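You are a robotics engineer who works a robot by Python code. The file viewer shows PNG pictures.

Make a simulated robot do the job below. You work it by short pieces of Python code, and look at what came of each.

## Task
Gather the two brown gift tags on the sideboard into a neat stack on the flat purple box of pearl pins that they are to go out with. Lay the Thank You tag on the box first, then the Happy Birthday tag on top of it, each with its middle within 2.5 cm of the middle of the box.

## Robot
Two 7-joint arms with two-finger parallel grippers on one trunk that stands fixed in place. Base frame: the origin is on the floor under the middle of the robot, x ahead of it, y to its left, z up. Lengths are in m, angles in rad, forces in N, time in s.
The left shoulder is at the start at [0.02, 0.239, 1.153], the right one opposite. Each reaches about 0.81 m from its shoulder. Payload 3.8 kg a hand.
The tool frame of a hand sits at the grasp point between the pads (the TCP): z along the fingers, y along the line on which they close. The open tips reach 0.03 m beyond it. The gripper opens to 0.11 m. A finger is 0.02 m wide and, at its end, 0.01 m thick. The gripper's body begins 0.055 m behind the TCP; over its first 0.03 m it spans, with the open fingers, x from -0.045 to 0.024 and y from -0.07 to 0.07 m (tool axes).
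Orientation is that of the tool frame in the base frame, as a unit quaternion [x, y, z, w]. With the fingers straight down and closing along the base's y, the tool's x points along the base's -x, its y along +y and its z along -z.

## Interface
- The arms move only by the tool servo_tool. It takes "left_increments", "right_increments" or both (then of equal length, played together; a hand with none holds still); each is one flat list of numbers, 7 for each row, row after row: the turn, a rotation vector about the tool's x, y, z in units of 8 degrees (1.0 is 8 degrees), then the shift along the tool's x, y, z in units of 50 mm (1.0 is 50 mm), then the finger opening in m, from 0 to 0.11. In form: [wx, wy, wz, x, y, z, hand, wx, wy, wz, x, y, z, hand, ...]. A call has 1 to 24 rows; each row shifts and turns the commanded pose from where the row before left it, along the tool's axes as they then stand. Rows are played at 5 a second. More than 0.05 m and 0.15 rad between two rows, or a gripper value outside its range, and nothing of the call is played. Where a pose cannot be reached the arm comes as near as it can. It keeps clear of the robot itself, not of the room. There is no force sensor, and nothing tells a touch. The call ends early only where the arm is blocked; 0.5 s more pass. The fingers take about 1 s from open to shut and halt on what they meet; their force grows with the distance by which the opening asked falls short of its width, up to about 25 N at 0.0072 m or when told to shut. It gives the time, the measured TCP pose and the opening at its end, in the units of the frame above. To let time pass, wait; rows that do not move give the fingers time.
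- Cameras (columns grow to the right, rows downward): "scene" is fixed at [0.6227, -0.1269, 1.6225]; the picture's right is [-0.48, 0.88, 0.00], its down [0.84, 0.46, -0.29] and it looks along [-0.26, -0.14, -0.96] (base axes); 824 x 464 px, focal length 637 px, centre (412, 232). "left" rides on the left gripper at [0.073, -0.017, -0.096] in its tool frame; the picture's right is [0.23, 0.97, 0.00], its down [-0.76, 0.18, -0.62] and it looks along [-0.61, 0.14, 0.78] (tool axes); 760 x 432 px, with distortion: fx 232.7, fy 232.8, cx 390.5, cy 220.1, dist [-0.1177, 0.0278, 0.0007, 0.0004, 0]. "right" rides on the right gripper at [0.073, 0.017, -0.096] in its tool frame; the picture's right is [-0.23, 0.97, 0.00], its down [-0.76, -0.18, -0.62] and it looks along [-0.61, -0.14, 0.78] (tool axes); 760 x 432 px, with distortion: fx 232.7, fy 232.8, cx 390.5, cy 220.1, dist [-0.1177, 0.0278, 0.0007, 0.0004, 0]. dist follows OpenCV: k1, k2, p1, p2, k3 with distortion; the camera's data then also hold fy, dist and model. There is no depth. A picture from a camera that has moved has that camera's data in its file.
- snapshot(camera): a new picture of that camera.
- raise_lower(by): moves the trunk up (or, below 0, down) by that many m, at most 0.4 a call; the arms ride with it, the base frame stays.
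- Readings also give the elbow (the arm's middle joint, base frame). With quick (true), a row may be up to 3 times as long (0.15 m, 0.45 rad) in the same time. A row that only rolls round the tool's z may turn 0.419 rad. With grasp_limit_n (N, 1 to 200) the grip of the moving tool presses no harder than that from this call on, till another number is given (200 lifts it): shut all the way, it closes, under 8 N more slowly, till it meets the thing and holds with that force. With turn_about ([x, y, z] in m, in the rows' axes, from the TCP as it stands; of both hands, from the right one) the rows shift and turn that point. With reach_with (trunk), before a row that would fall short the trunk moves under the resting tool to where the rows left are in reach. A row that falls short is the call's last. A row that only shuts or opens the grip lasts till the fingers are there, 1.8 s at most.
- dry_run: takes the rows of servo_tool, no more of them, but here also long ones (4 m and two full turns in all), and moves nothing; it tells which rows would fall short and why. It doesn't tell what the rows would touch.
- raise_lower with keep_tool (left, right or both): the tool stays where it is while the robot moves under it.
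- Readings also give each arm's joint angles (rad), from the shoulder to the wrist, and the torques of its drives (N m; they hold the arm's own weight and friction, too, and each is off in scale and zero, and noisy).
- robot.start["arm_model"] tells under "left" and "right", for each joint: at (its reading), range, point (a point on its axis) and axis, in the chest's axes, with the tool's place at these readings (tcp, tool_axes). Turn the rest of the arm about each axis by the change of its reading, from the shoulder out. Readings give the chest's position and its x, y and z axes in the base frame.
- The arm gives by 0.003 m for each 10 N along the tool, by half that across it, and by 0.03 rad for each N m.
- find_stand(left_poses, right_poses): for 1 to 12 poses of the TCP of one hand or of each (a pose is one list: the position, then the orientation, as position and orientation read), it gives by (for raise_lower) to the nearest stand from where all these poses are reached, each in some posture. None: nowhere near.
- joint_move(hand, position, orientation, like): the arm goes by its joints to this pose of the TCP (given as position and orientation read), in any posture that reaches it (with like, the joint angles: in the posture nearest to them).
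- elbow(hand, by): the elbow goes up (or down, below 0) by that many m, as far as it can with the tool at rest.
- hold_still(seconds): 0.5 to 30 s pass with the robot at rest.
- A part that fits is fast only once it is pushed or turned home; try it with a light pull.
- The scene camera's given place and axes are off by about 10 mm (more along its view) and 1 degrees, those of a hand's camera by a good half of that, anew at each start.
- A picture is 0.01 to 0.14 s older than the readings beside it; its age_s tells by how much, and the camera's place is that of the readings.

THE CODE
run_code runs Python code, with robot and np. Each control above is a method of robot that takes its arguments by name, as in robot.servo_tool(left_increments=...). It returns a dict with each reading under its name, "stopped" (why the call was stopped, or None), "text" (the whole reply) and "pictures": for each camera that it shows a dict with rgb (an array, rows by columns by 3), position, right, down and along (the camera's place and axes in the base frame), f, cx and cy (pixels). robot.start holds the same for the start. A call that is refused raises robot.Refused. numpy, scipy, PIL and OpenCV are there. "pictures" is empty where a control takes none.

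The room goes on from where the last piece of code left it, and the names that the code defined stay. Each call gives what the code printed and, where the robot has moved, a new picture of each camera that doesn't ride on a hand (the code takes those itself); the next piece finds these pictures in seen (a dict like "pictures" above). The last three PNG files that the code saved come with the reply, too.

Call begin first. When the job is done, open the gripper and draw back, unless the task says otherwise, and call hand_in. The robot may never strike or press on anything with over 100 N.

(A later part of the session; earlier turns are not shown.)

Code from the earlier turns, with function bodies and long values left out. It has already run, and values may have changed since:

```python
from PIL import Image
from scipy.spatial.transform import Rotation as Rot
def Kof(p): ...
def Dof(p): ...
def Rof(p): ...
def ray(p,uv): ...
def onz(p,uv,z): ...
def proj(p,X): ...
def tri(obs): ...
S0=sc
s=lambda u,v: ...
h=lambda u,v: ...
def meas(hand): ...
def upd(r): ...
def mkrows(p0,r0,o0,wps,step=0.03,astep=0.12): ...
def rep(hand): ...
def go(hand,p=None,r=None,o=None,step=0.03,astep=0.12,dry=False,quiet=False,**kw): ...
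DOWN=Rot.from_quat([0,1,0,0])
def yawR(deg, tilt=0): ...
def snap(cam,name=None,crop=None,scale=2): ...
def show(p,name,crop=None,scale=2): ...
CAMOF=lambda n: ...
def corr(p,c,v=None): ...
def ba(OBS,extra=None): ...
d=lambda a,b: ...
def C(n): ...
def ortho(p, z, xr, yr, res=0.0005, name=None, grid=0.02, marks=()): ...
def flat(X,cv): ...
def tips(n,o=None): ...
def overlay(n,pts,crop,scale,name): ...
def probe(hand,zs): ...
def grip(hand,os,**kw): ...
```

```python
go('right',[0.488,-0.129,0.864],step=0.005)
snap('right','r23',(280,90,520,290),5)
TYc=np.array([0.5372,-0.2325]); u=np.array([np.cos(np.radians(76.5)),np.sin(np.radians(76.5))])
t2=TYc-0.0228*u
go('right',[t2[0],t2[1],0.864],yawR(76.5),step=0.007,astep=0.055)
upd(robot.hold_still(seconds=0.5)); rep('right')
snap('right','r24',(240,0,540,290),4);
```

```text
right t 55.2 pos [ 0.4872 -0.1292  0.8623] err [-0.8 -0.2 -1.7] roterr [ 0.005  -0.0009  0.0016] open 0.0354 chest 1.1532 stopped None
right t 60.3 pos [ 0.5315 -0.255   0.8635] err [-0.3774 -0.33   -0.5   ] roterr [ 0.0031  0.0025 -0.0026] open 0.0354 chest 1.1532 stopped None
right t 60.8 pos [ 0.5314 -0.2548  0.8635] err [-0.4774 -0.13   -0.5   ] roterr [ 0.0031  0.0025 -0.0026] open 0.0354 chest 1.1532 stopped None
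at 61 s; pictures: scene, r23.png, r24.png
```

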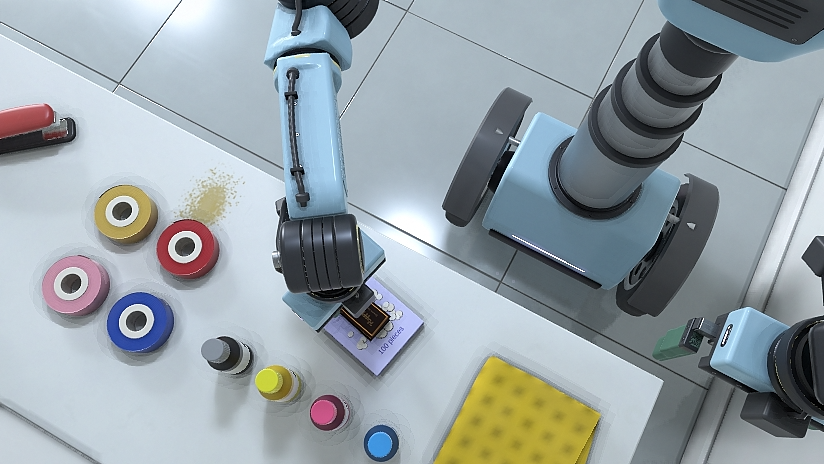

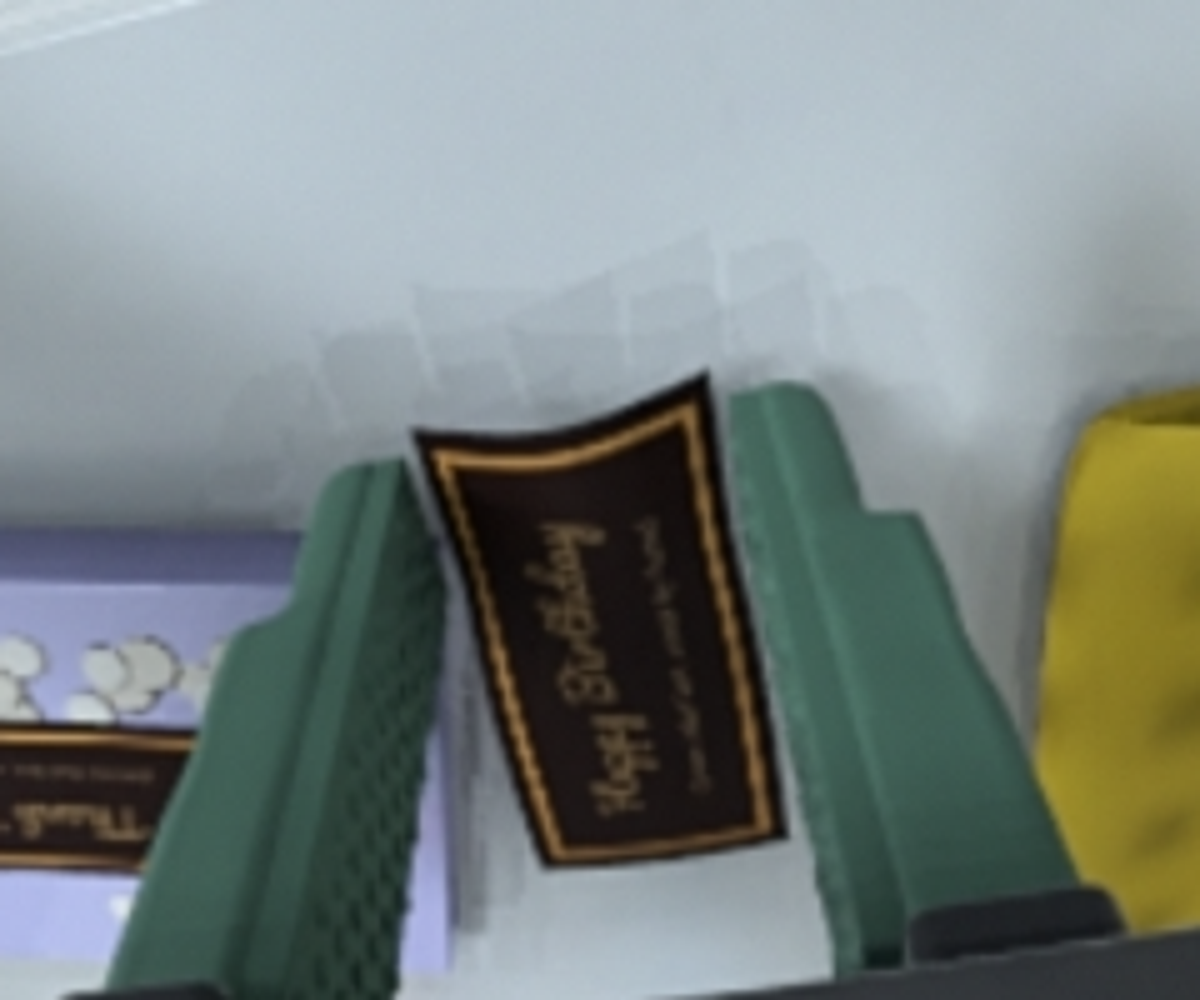

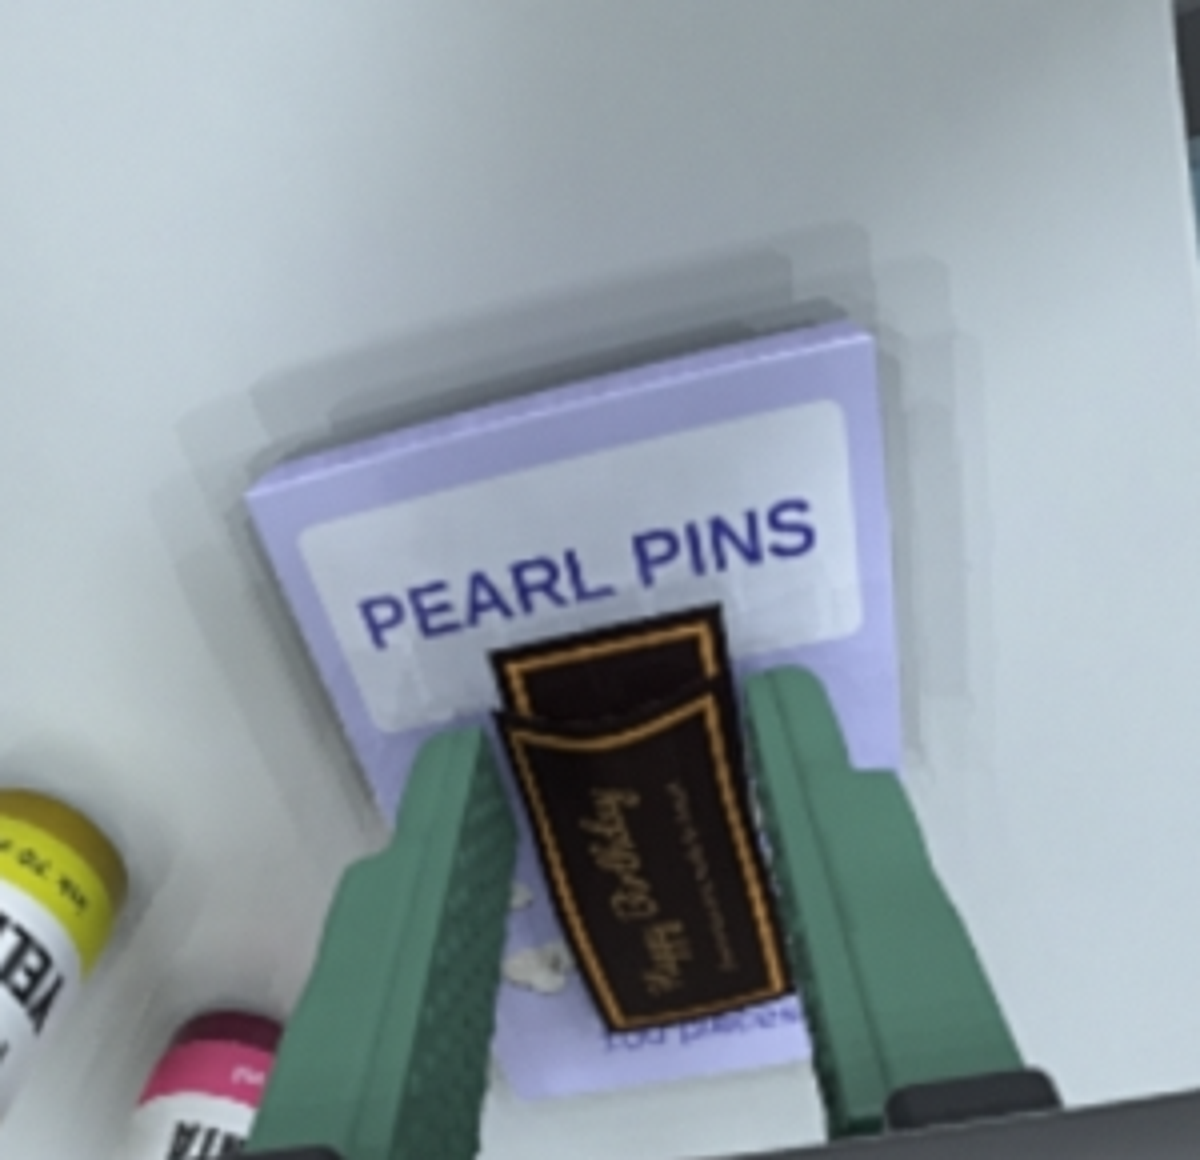

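```python
go('right',[t2[0],t2[1],0.852],step=0.003)
probe('right',[0.850,0.849,0.848])
snap('right','r25',(320,140,480,280),8);
```

```text
right t 62.0 pos [ 0.5309 -0.2548  0.8518] err [-0.9774 -0.13   -0.2   ] roterr [ 0.0031  0.0025 -0.0026] open 0.0354 chest 1.1532 stopped None
0.8500 meas [ 0.5314 -0.2561  0.8497] dz -0.3 rot [ 0.0035  0.0053 -0.0026] tq [15.53, 0.84, 8.32, 1.75, 0.06, -0.14, -0.06] chest 1.1532
0.8490 meas [ 0.5317 -0.2552  0.8487] dz -0.3 rot [ 0.0031  0.0025 -0.0026] tq [15.56, 0.79, 8.11, 1.8, 0.07, -0.13, -0.07] chest 1.1532
0.8480 meas [ 0.5316 -0.2561  0.8472] dz -0.8 rot [ 0.0031  0.0025 -0.0026] tq [15.6, 0.81, 8.16, 1.8, 0.06, -0.15, -0.08] chest 1.1532
at 63 s; pictures: scene, r25.png
```

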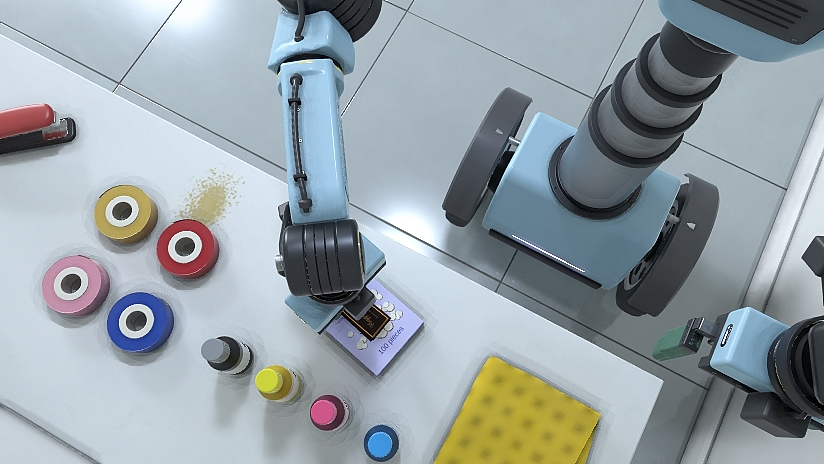

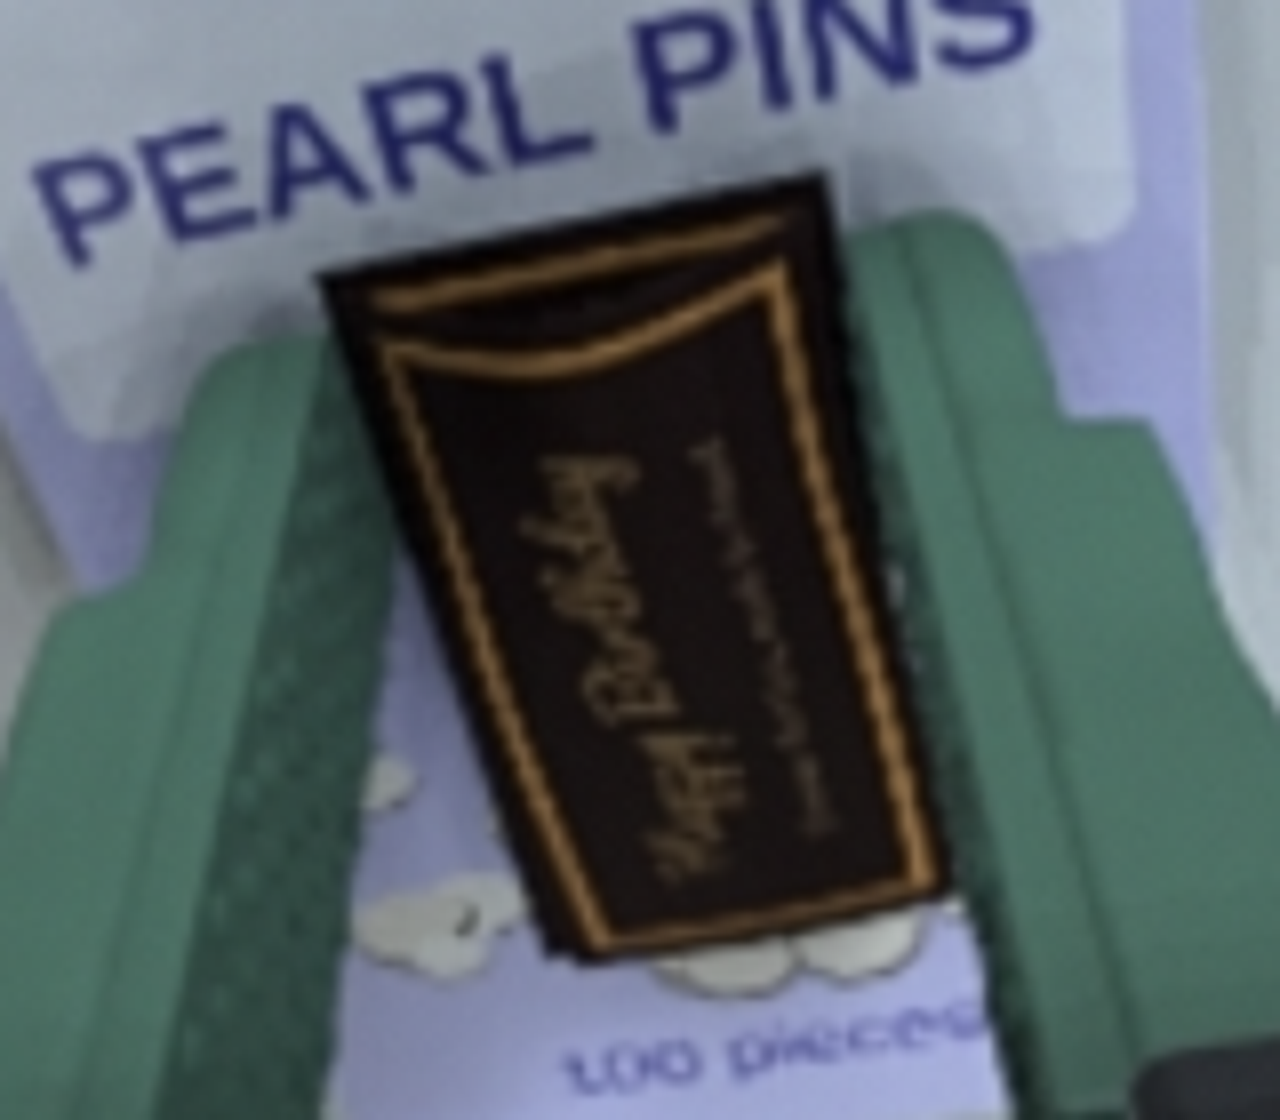

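```python
go('right',[t2[0],t2[1],0.8492])
t3=t2-0.0006*u
go('right',[t3[0],t3[1],0.8492],yawR(74.7),astep=0.012)
probe('right',[0.848])
snap('right','r26',(320,140,480,280),8)
grip('right',[0.0385,0.0385,0.0415,0.0445,0.0475])
upd(robot.hold_still(seconds=0.5))
snap('right','r27',(320,140,480,280),8);
```

```text
right t 63.9 pos [ 0.5316 -0.2558  0.8489] err [-0.2774 -1.13   -0.3   ] roterr [ 0.0031  0.0025 -0.0026] open 0.0354 chest 1.1532 stopped None
right t 64.7 pos [ 0.5317 -0.2561  0.8492] err [-0.0374 -0.8465  0.    ] roterr [0.0044 0.0008 0.006 ] open 0.0354 chest 1.1532 stopped None
0.8480 meas [ 0.5306 -0.2555  0.8465] dz -1.5 rot [0.0032 0.0024 0.006 ] tq [15.53, 0.97, 8.33, 1.43, 0.14, -0.18, -0.09] chest 1.1524
cmd 0.0475 open 0.0473 tq [15.94, 1.29, 8.3, 1.67, 0.1, -0.18, -0.03] pos [ 0.5306 -0.2554  0.8466] None
at 67 s; pictures: scene, r26.png, r27.png
```

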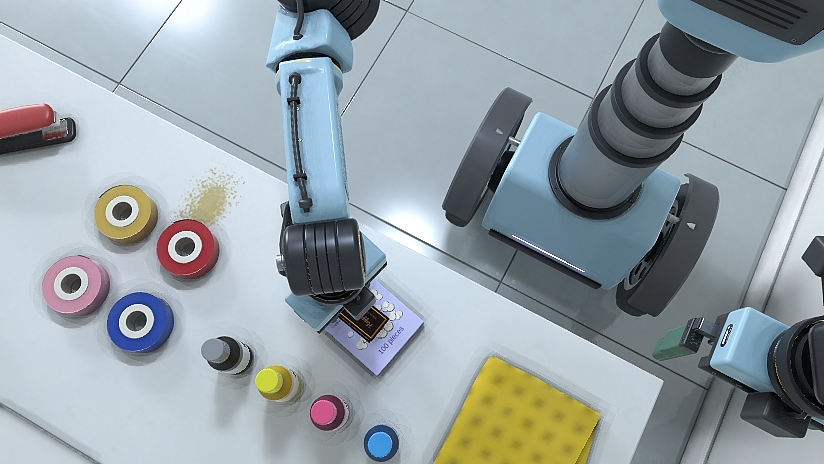

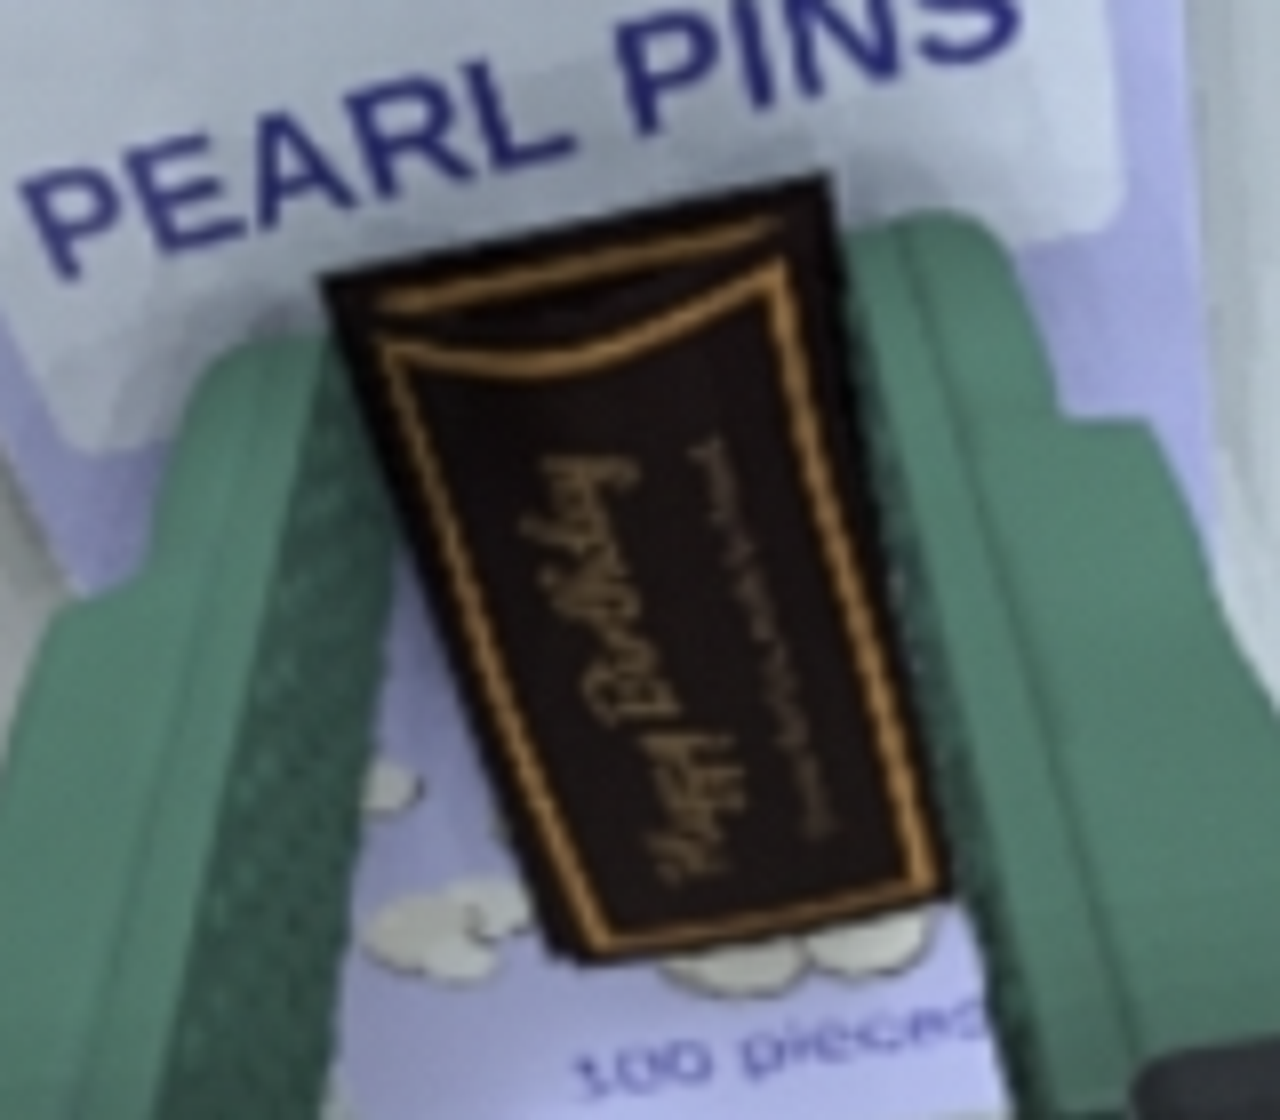

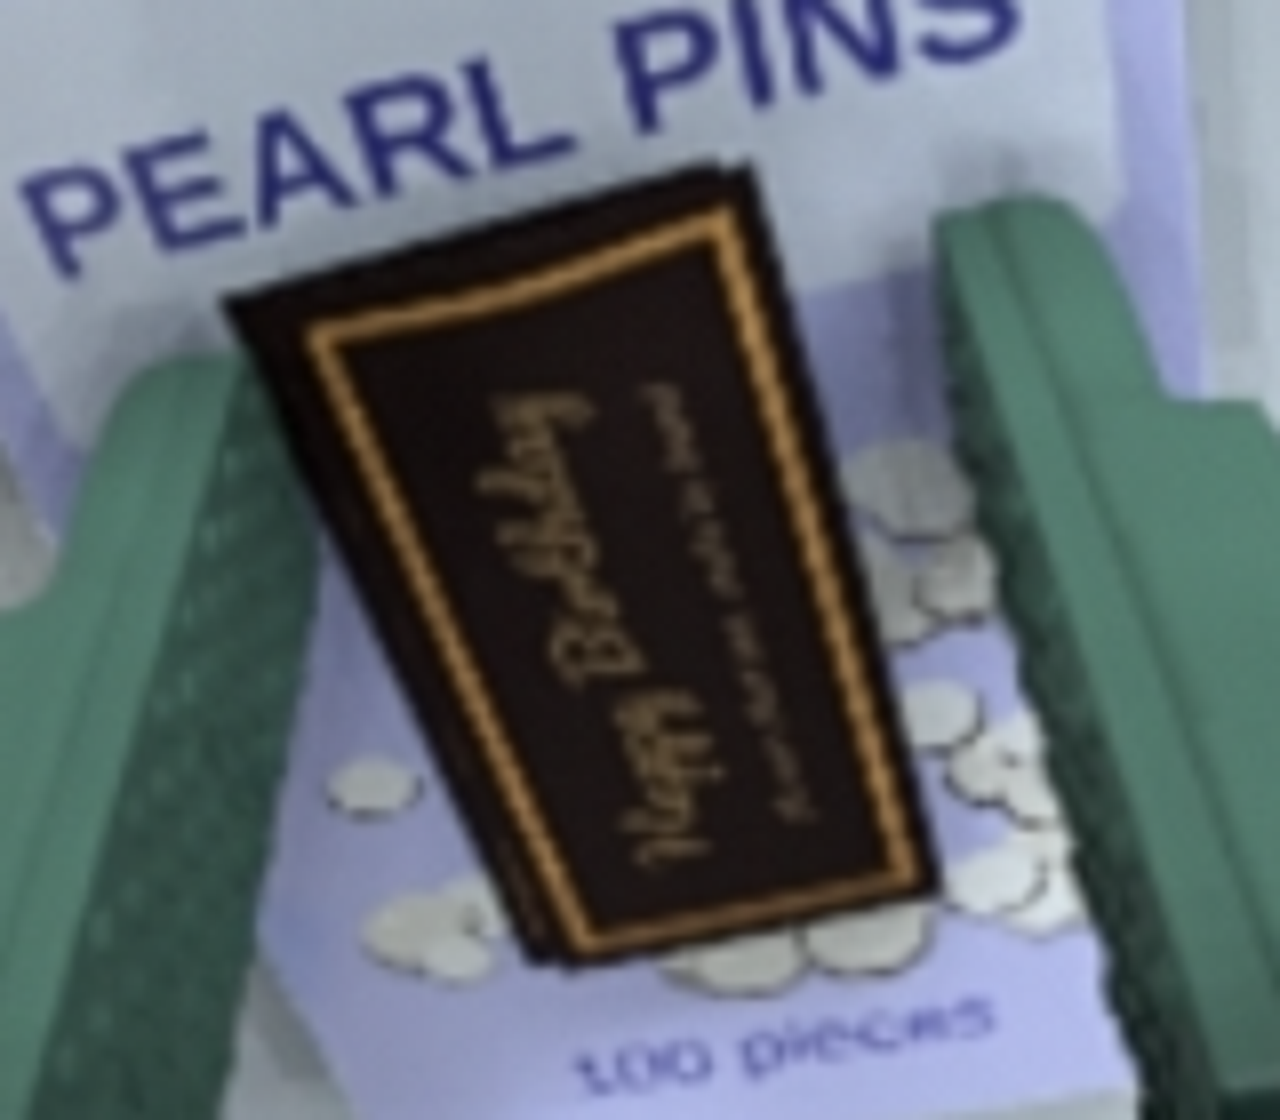

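```python
go('right',[t3[0],t3[1],0.853],step=0.001)
snap('right','r28',(320,140,480,280),8)
go('right',[t3[0],t3[1],0.870],step=0.005)
go('right',[0.537,-0.222,0.870],yawR(76.5),step=0.015)
upd(robot.hold_still(seconds=0.5))
snap('right','r29',(240,0,540,290),4)
ortho(C('r29'),0.816,(0.46,0.62),(-0.32,-0.14),0.00015,'o_r29',grid=0.01);
```

```text
right t 68.3 pos [ 0.5311 -0.2558  0.8537] err [-0.6374 -0.5465  0.7   ] roterr [0.0044 0.0008 0.006 ] open 0.0473 chest 1.1525 stopped None
right t 69.4 pos [ 0.5311 -0.2562  0.8708] err [-0.6374 -0.9465  0.8   ] roterr [0.0044 0.0008 0.006 ] open 0.0473 chest 1.1525 stopped None
right t 70.4 pos [ 0.5373 -0.2236  0.87  ] err [ 0.3 -1.6  0. ] roterr [0.0035 0.0053 0.0018] open 0.0473 chest 1.1525 stopped None
at 71 s; pictures: scene, r28.png, r29.png, o_r29.png
```

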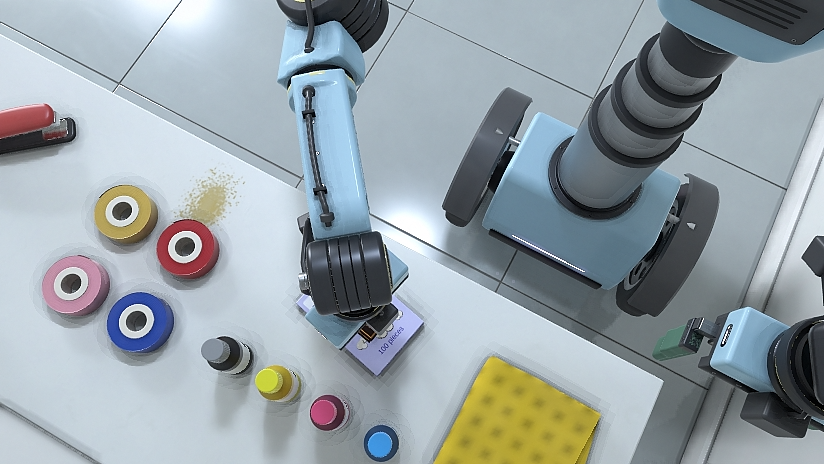

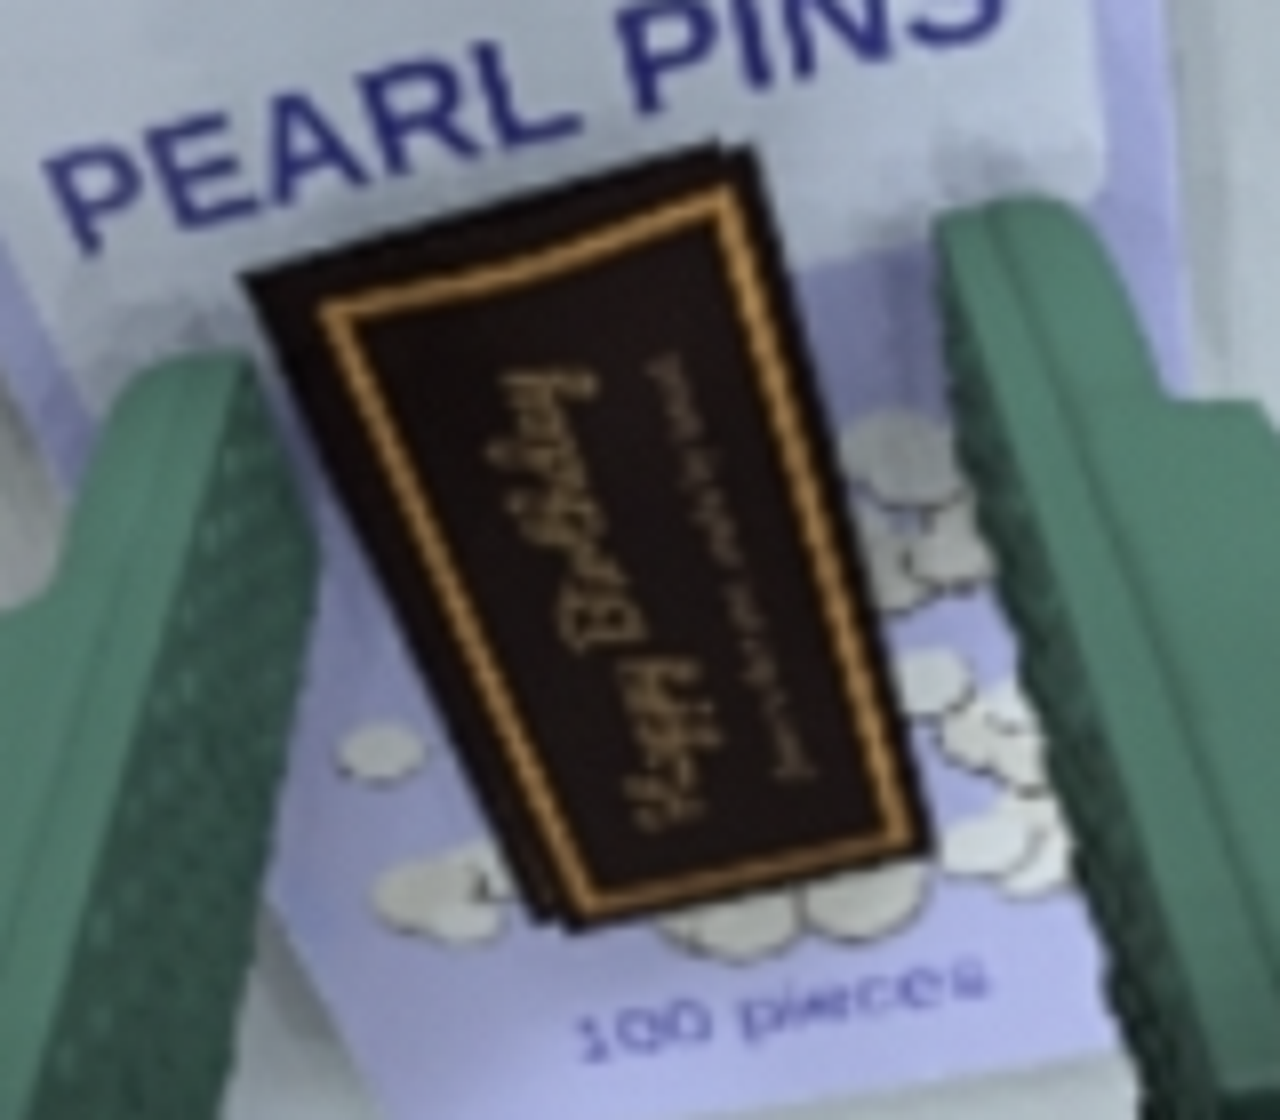

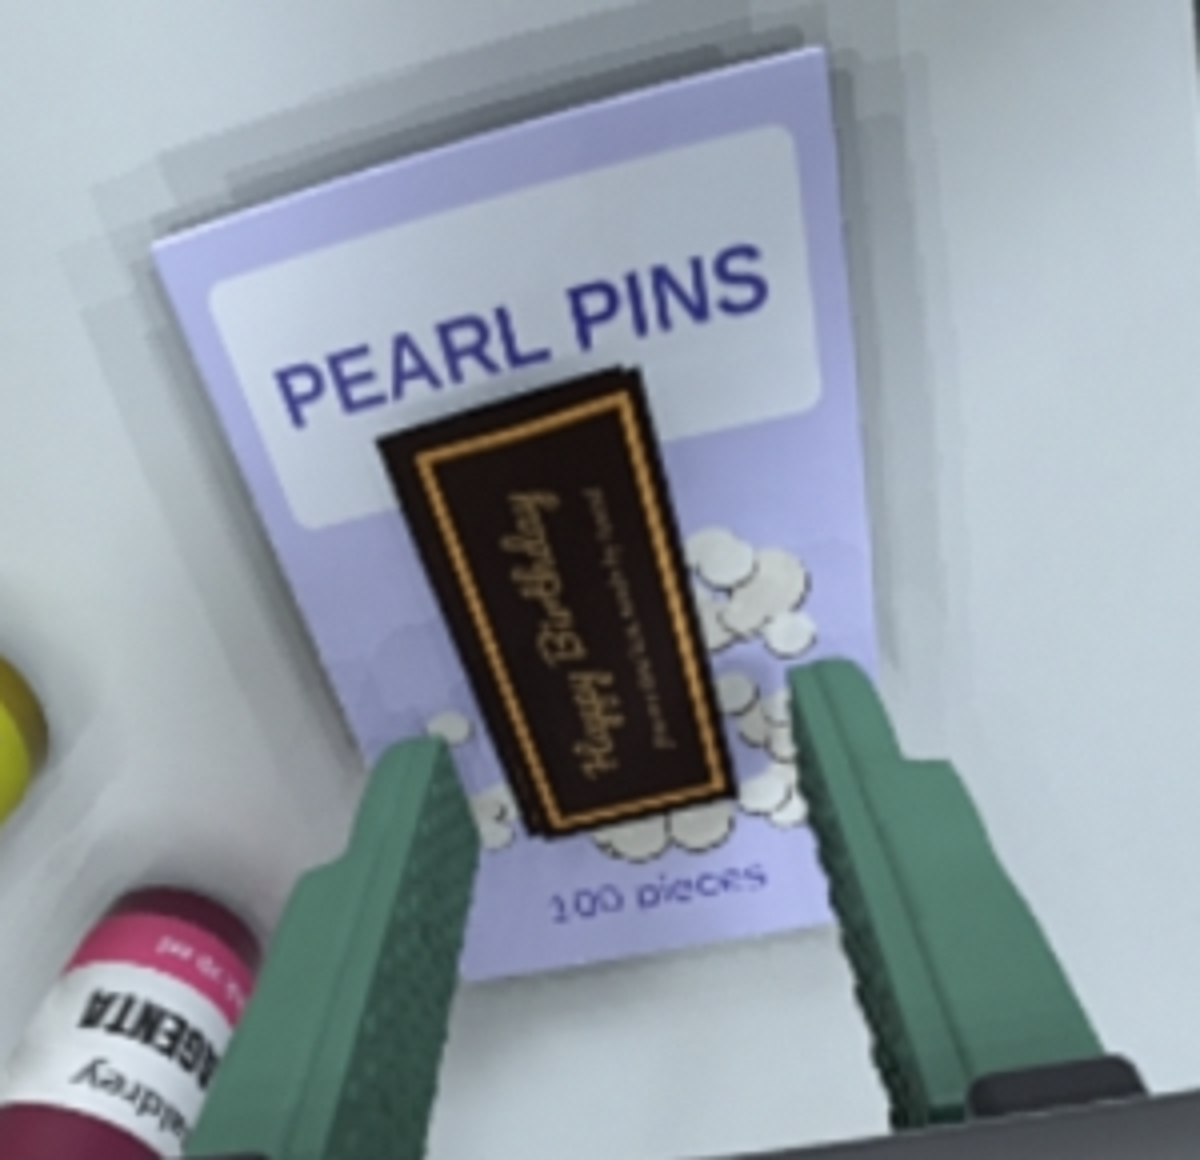

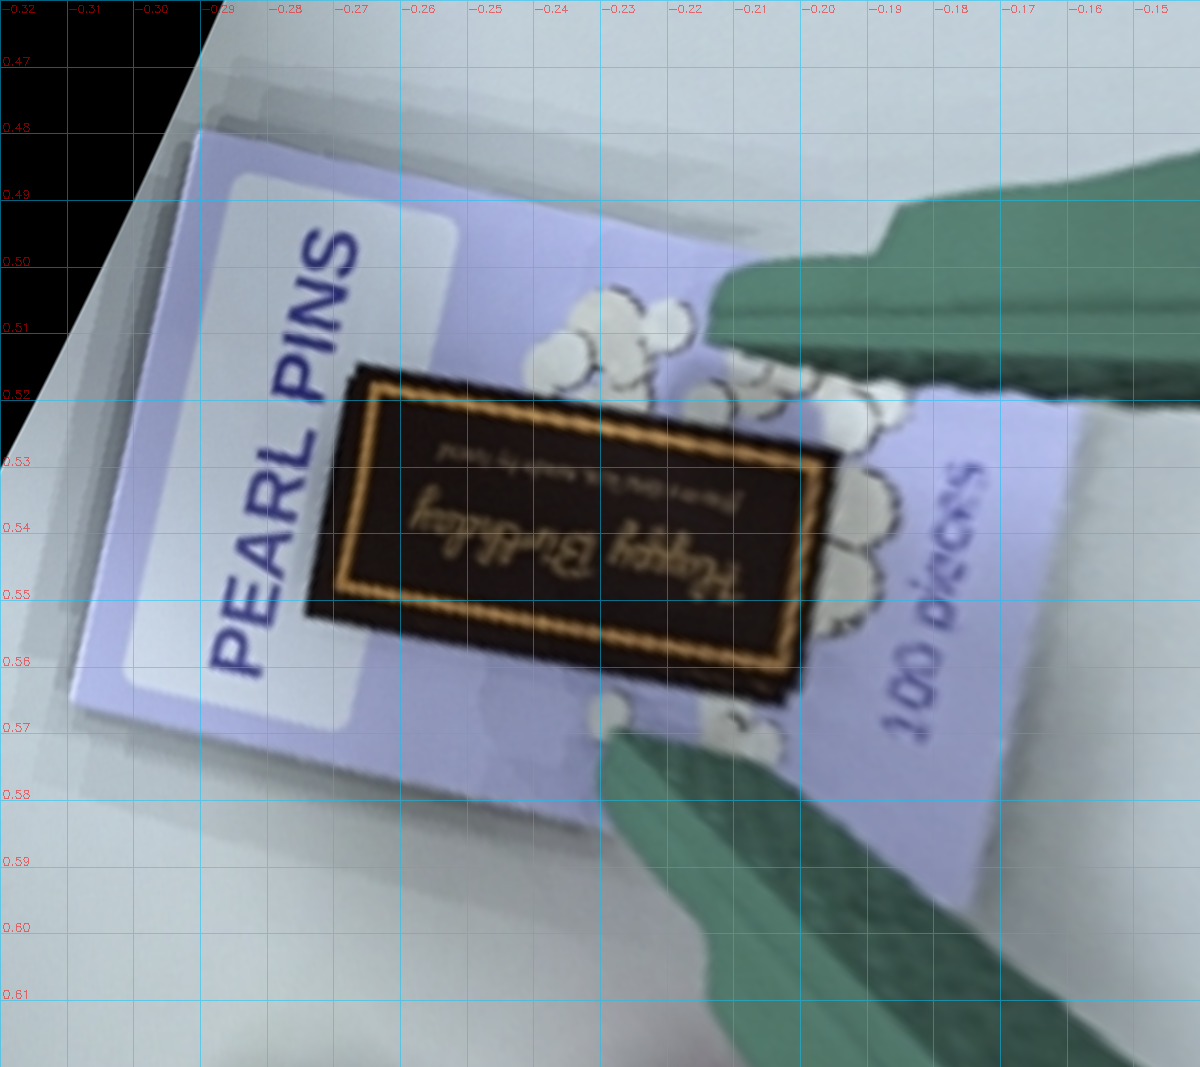

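```python
go('right',[0.52,-0.29,0.89],yawR(76.5),step=0.015)
go('right',[0.505,-0.335,0.865],yawR(76.5),o=0.07,step=0.015)
upd(robot.hold_still(seconds=0.5))
snap('right','r30',(300,170,500,310),7)
go('right',[0.47,-0.36,0.98],yawR(30),o=0.11)
go('right',[0.33,-0.37,1.0],DOWN)
upd(robot.hold_still(seconds=5))
S2=snap('scene','S2',(280,235,440,395),7)
dd=np.abs(S2['rgb'].astype(int)-S0['rgb'].astype(int)).max(2).clip(0,85)*3
Image.fromarray(dd.astype('u1')).resize((1648,928)).save('diff.png')
```

```text
right t 72.3 pos [ 0.5195 -0.2901  0.8897] err [-0.5 -0.1 -0.3] roterr [0.0047 0.0037 0.0018] open 0.0473 chest 1.1525 stopped None
right t 73.4 pos [ 0.5053 -0.3359  0.864 ] err [ 0.3 -0.9 -1. ] roterr [0.0044 0.0009 0.0046] open 0.0696 chest 1.1525 stopped None
right t 75.8 pos [ 0.4697 -0.3614  0.9784] err [-0.3 -1.4 -1.6] roterr [-0.0019 -0.0005 -0.0036] open 0.1095 chest 1.1552 stopped None
right t 77.2 pos [ 0.3301 -0.3687  0.9999] err [ 0.1  1.3 -0.1] roterr [-0.006  0.     0.002] open 0.1095 chest 1.1552 stopped None
at 82 s; pictures: scene, r30.png, S2.png, diff.png
```

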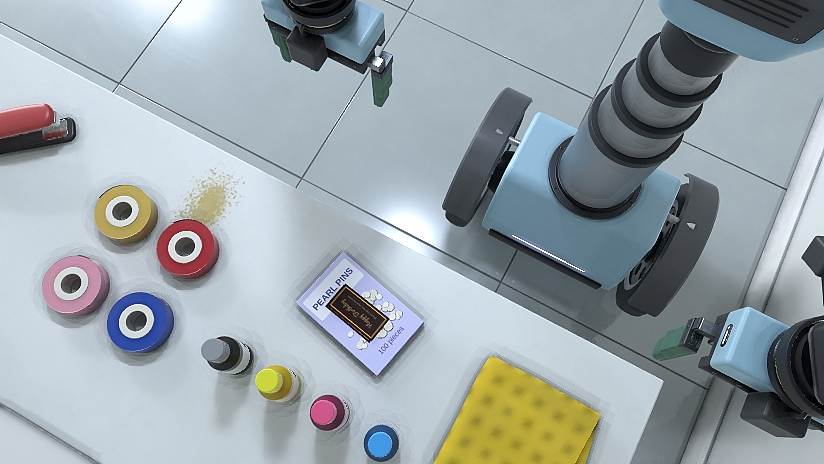

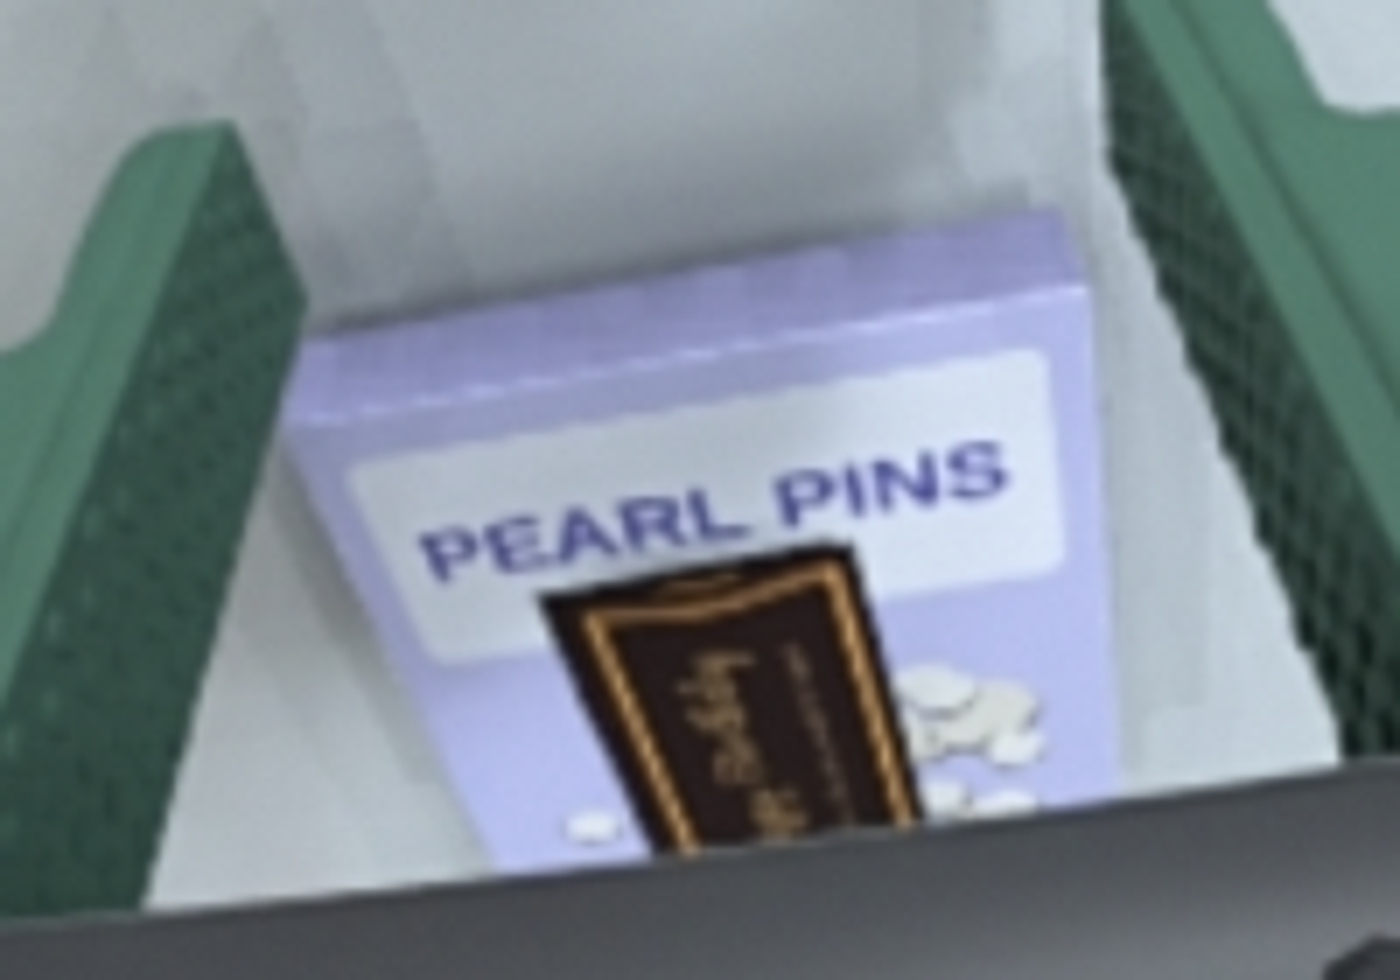

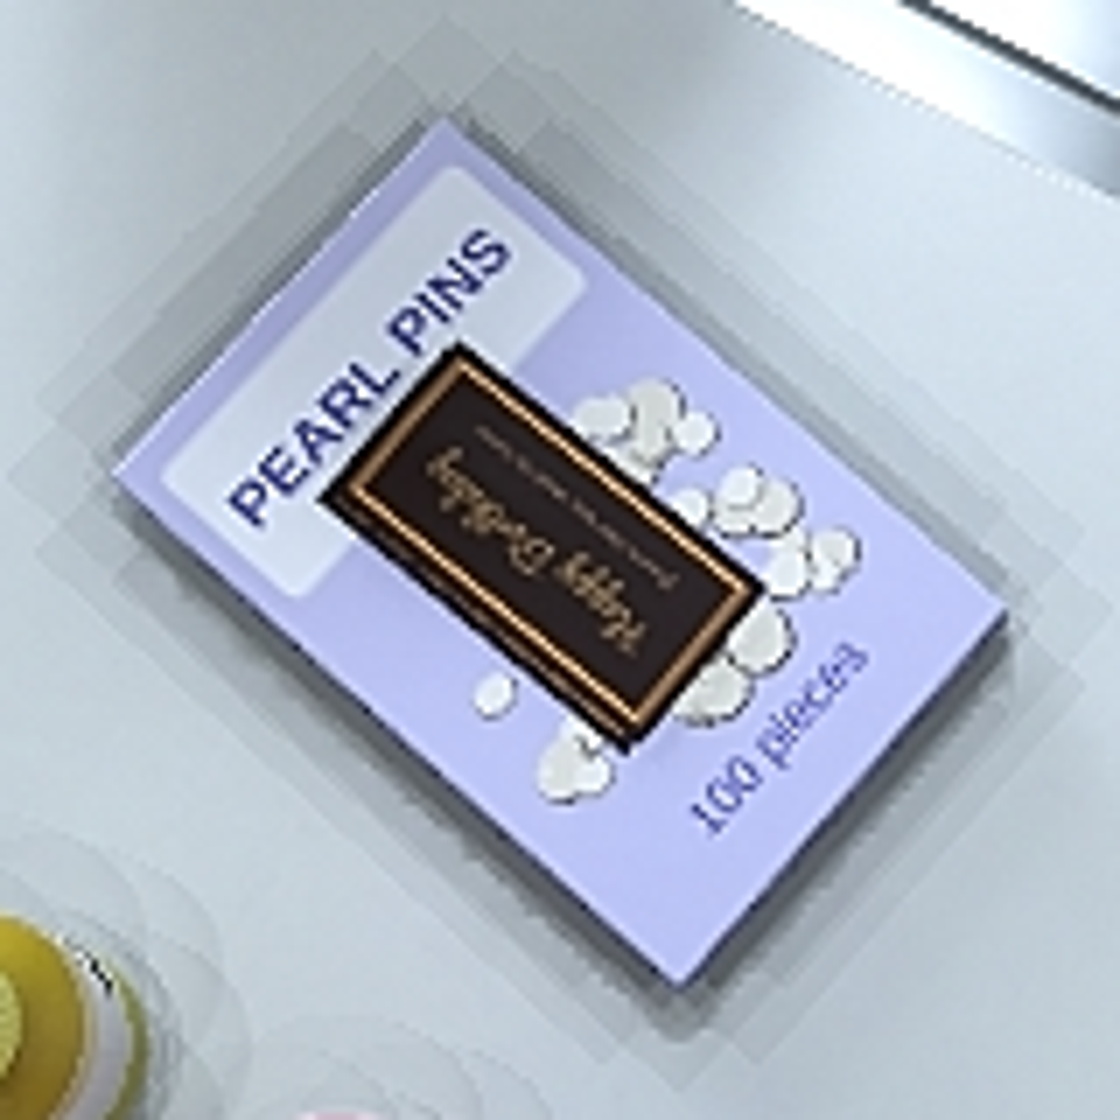

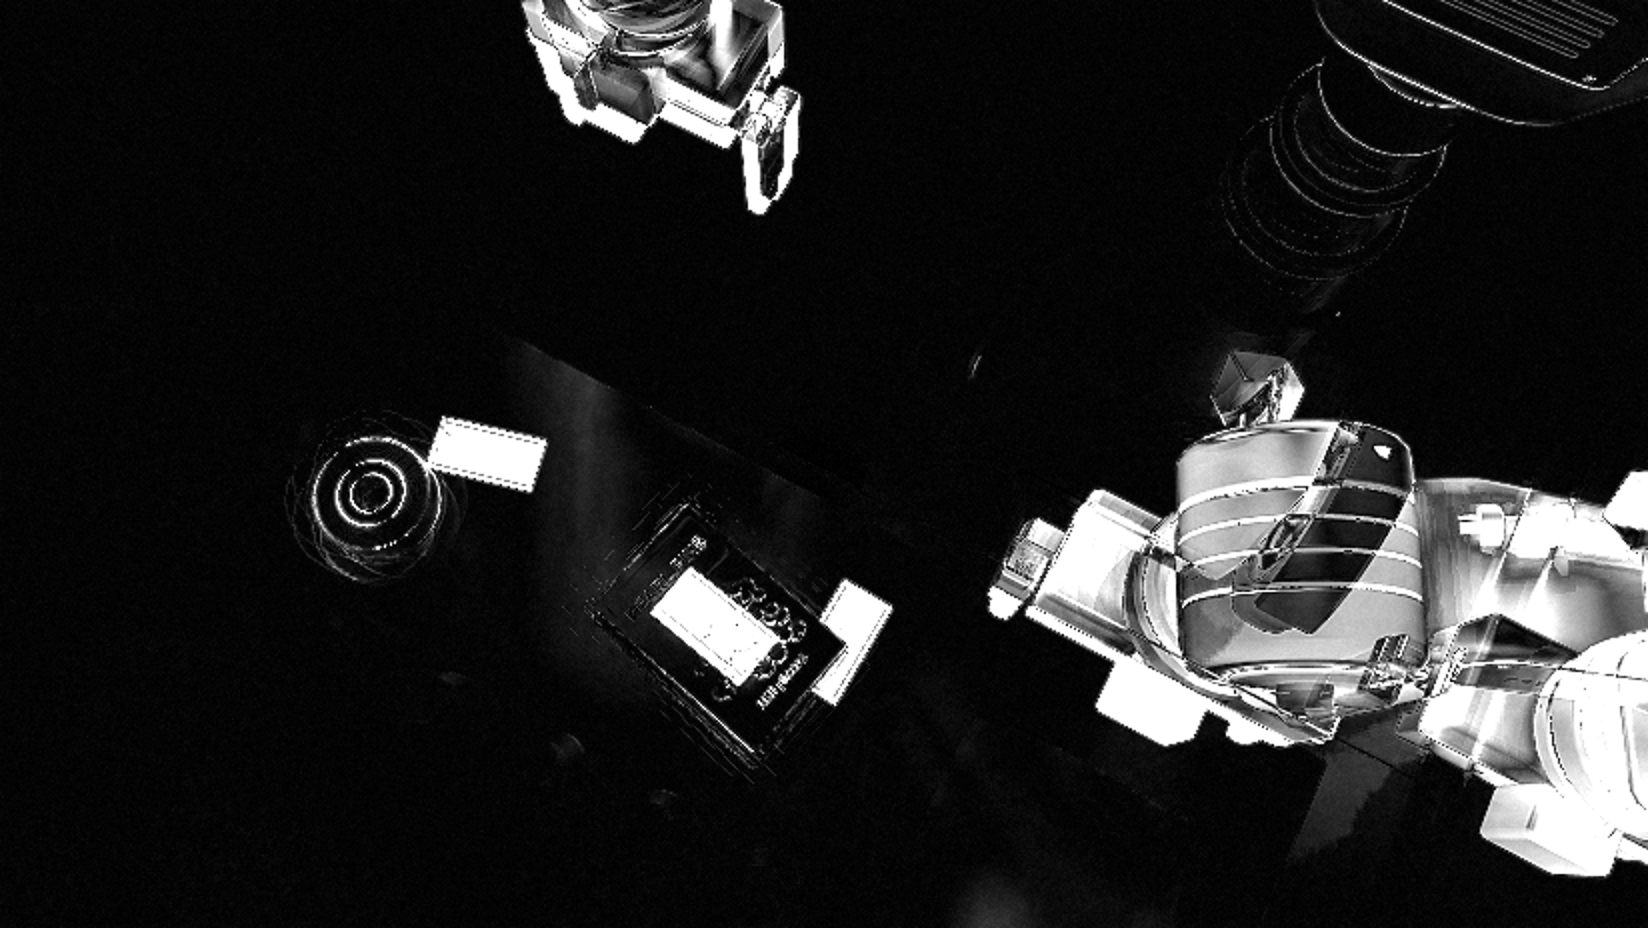

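Request:
hand_in()

```text
Handed in.
```

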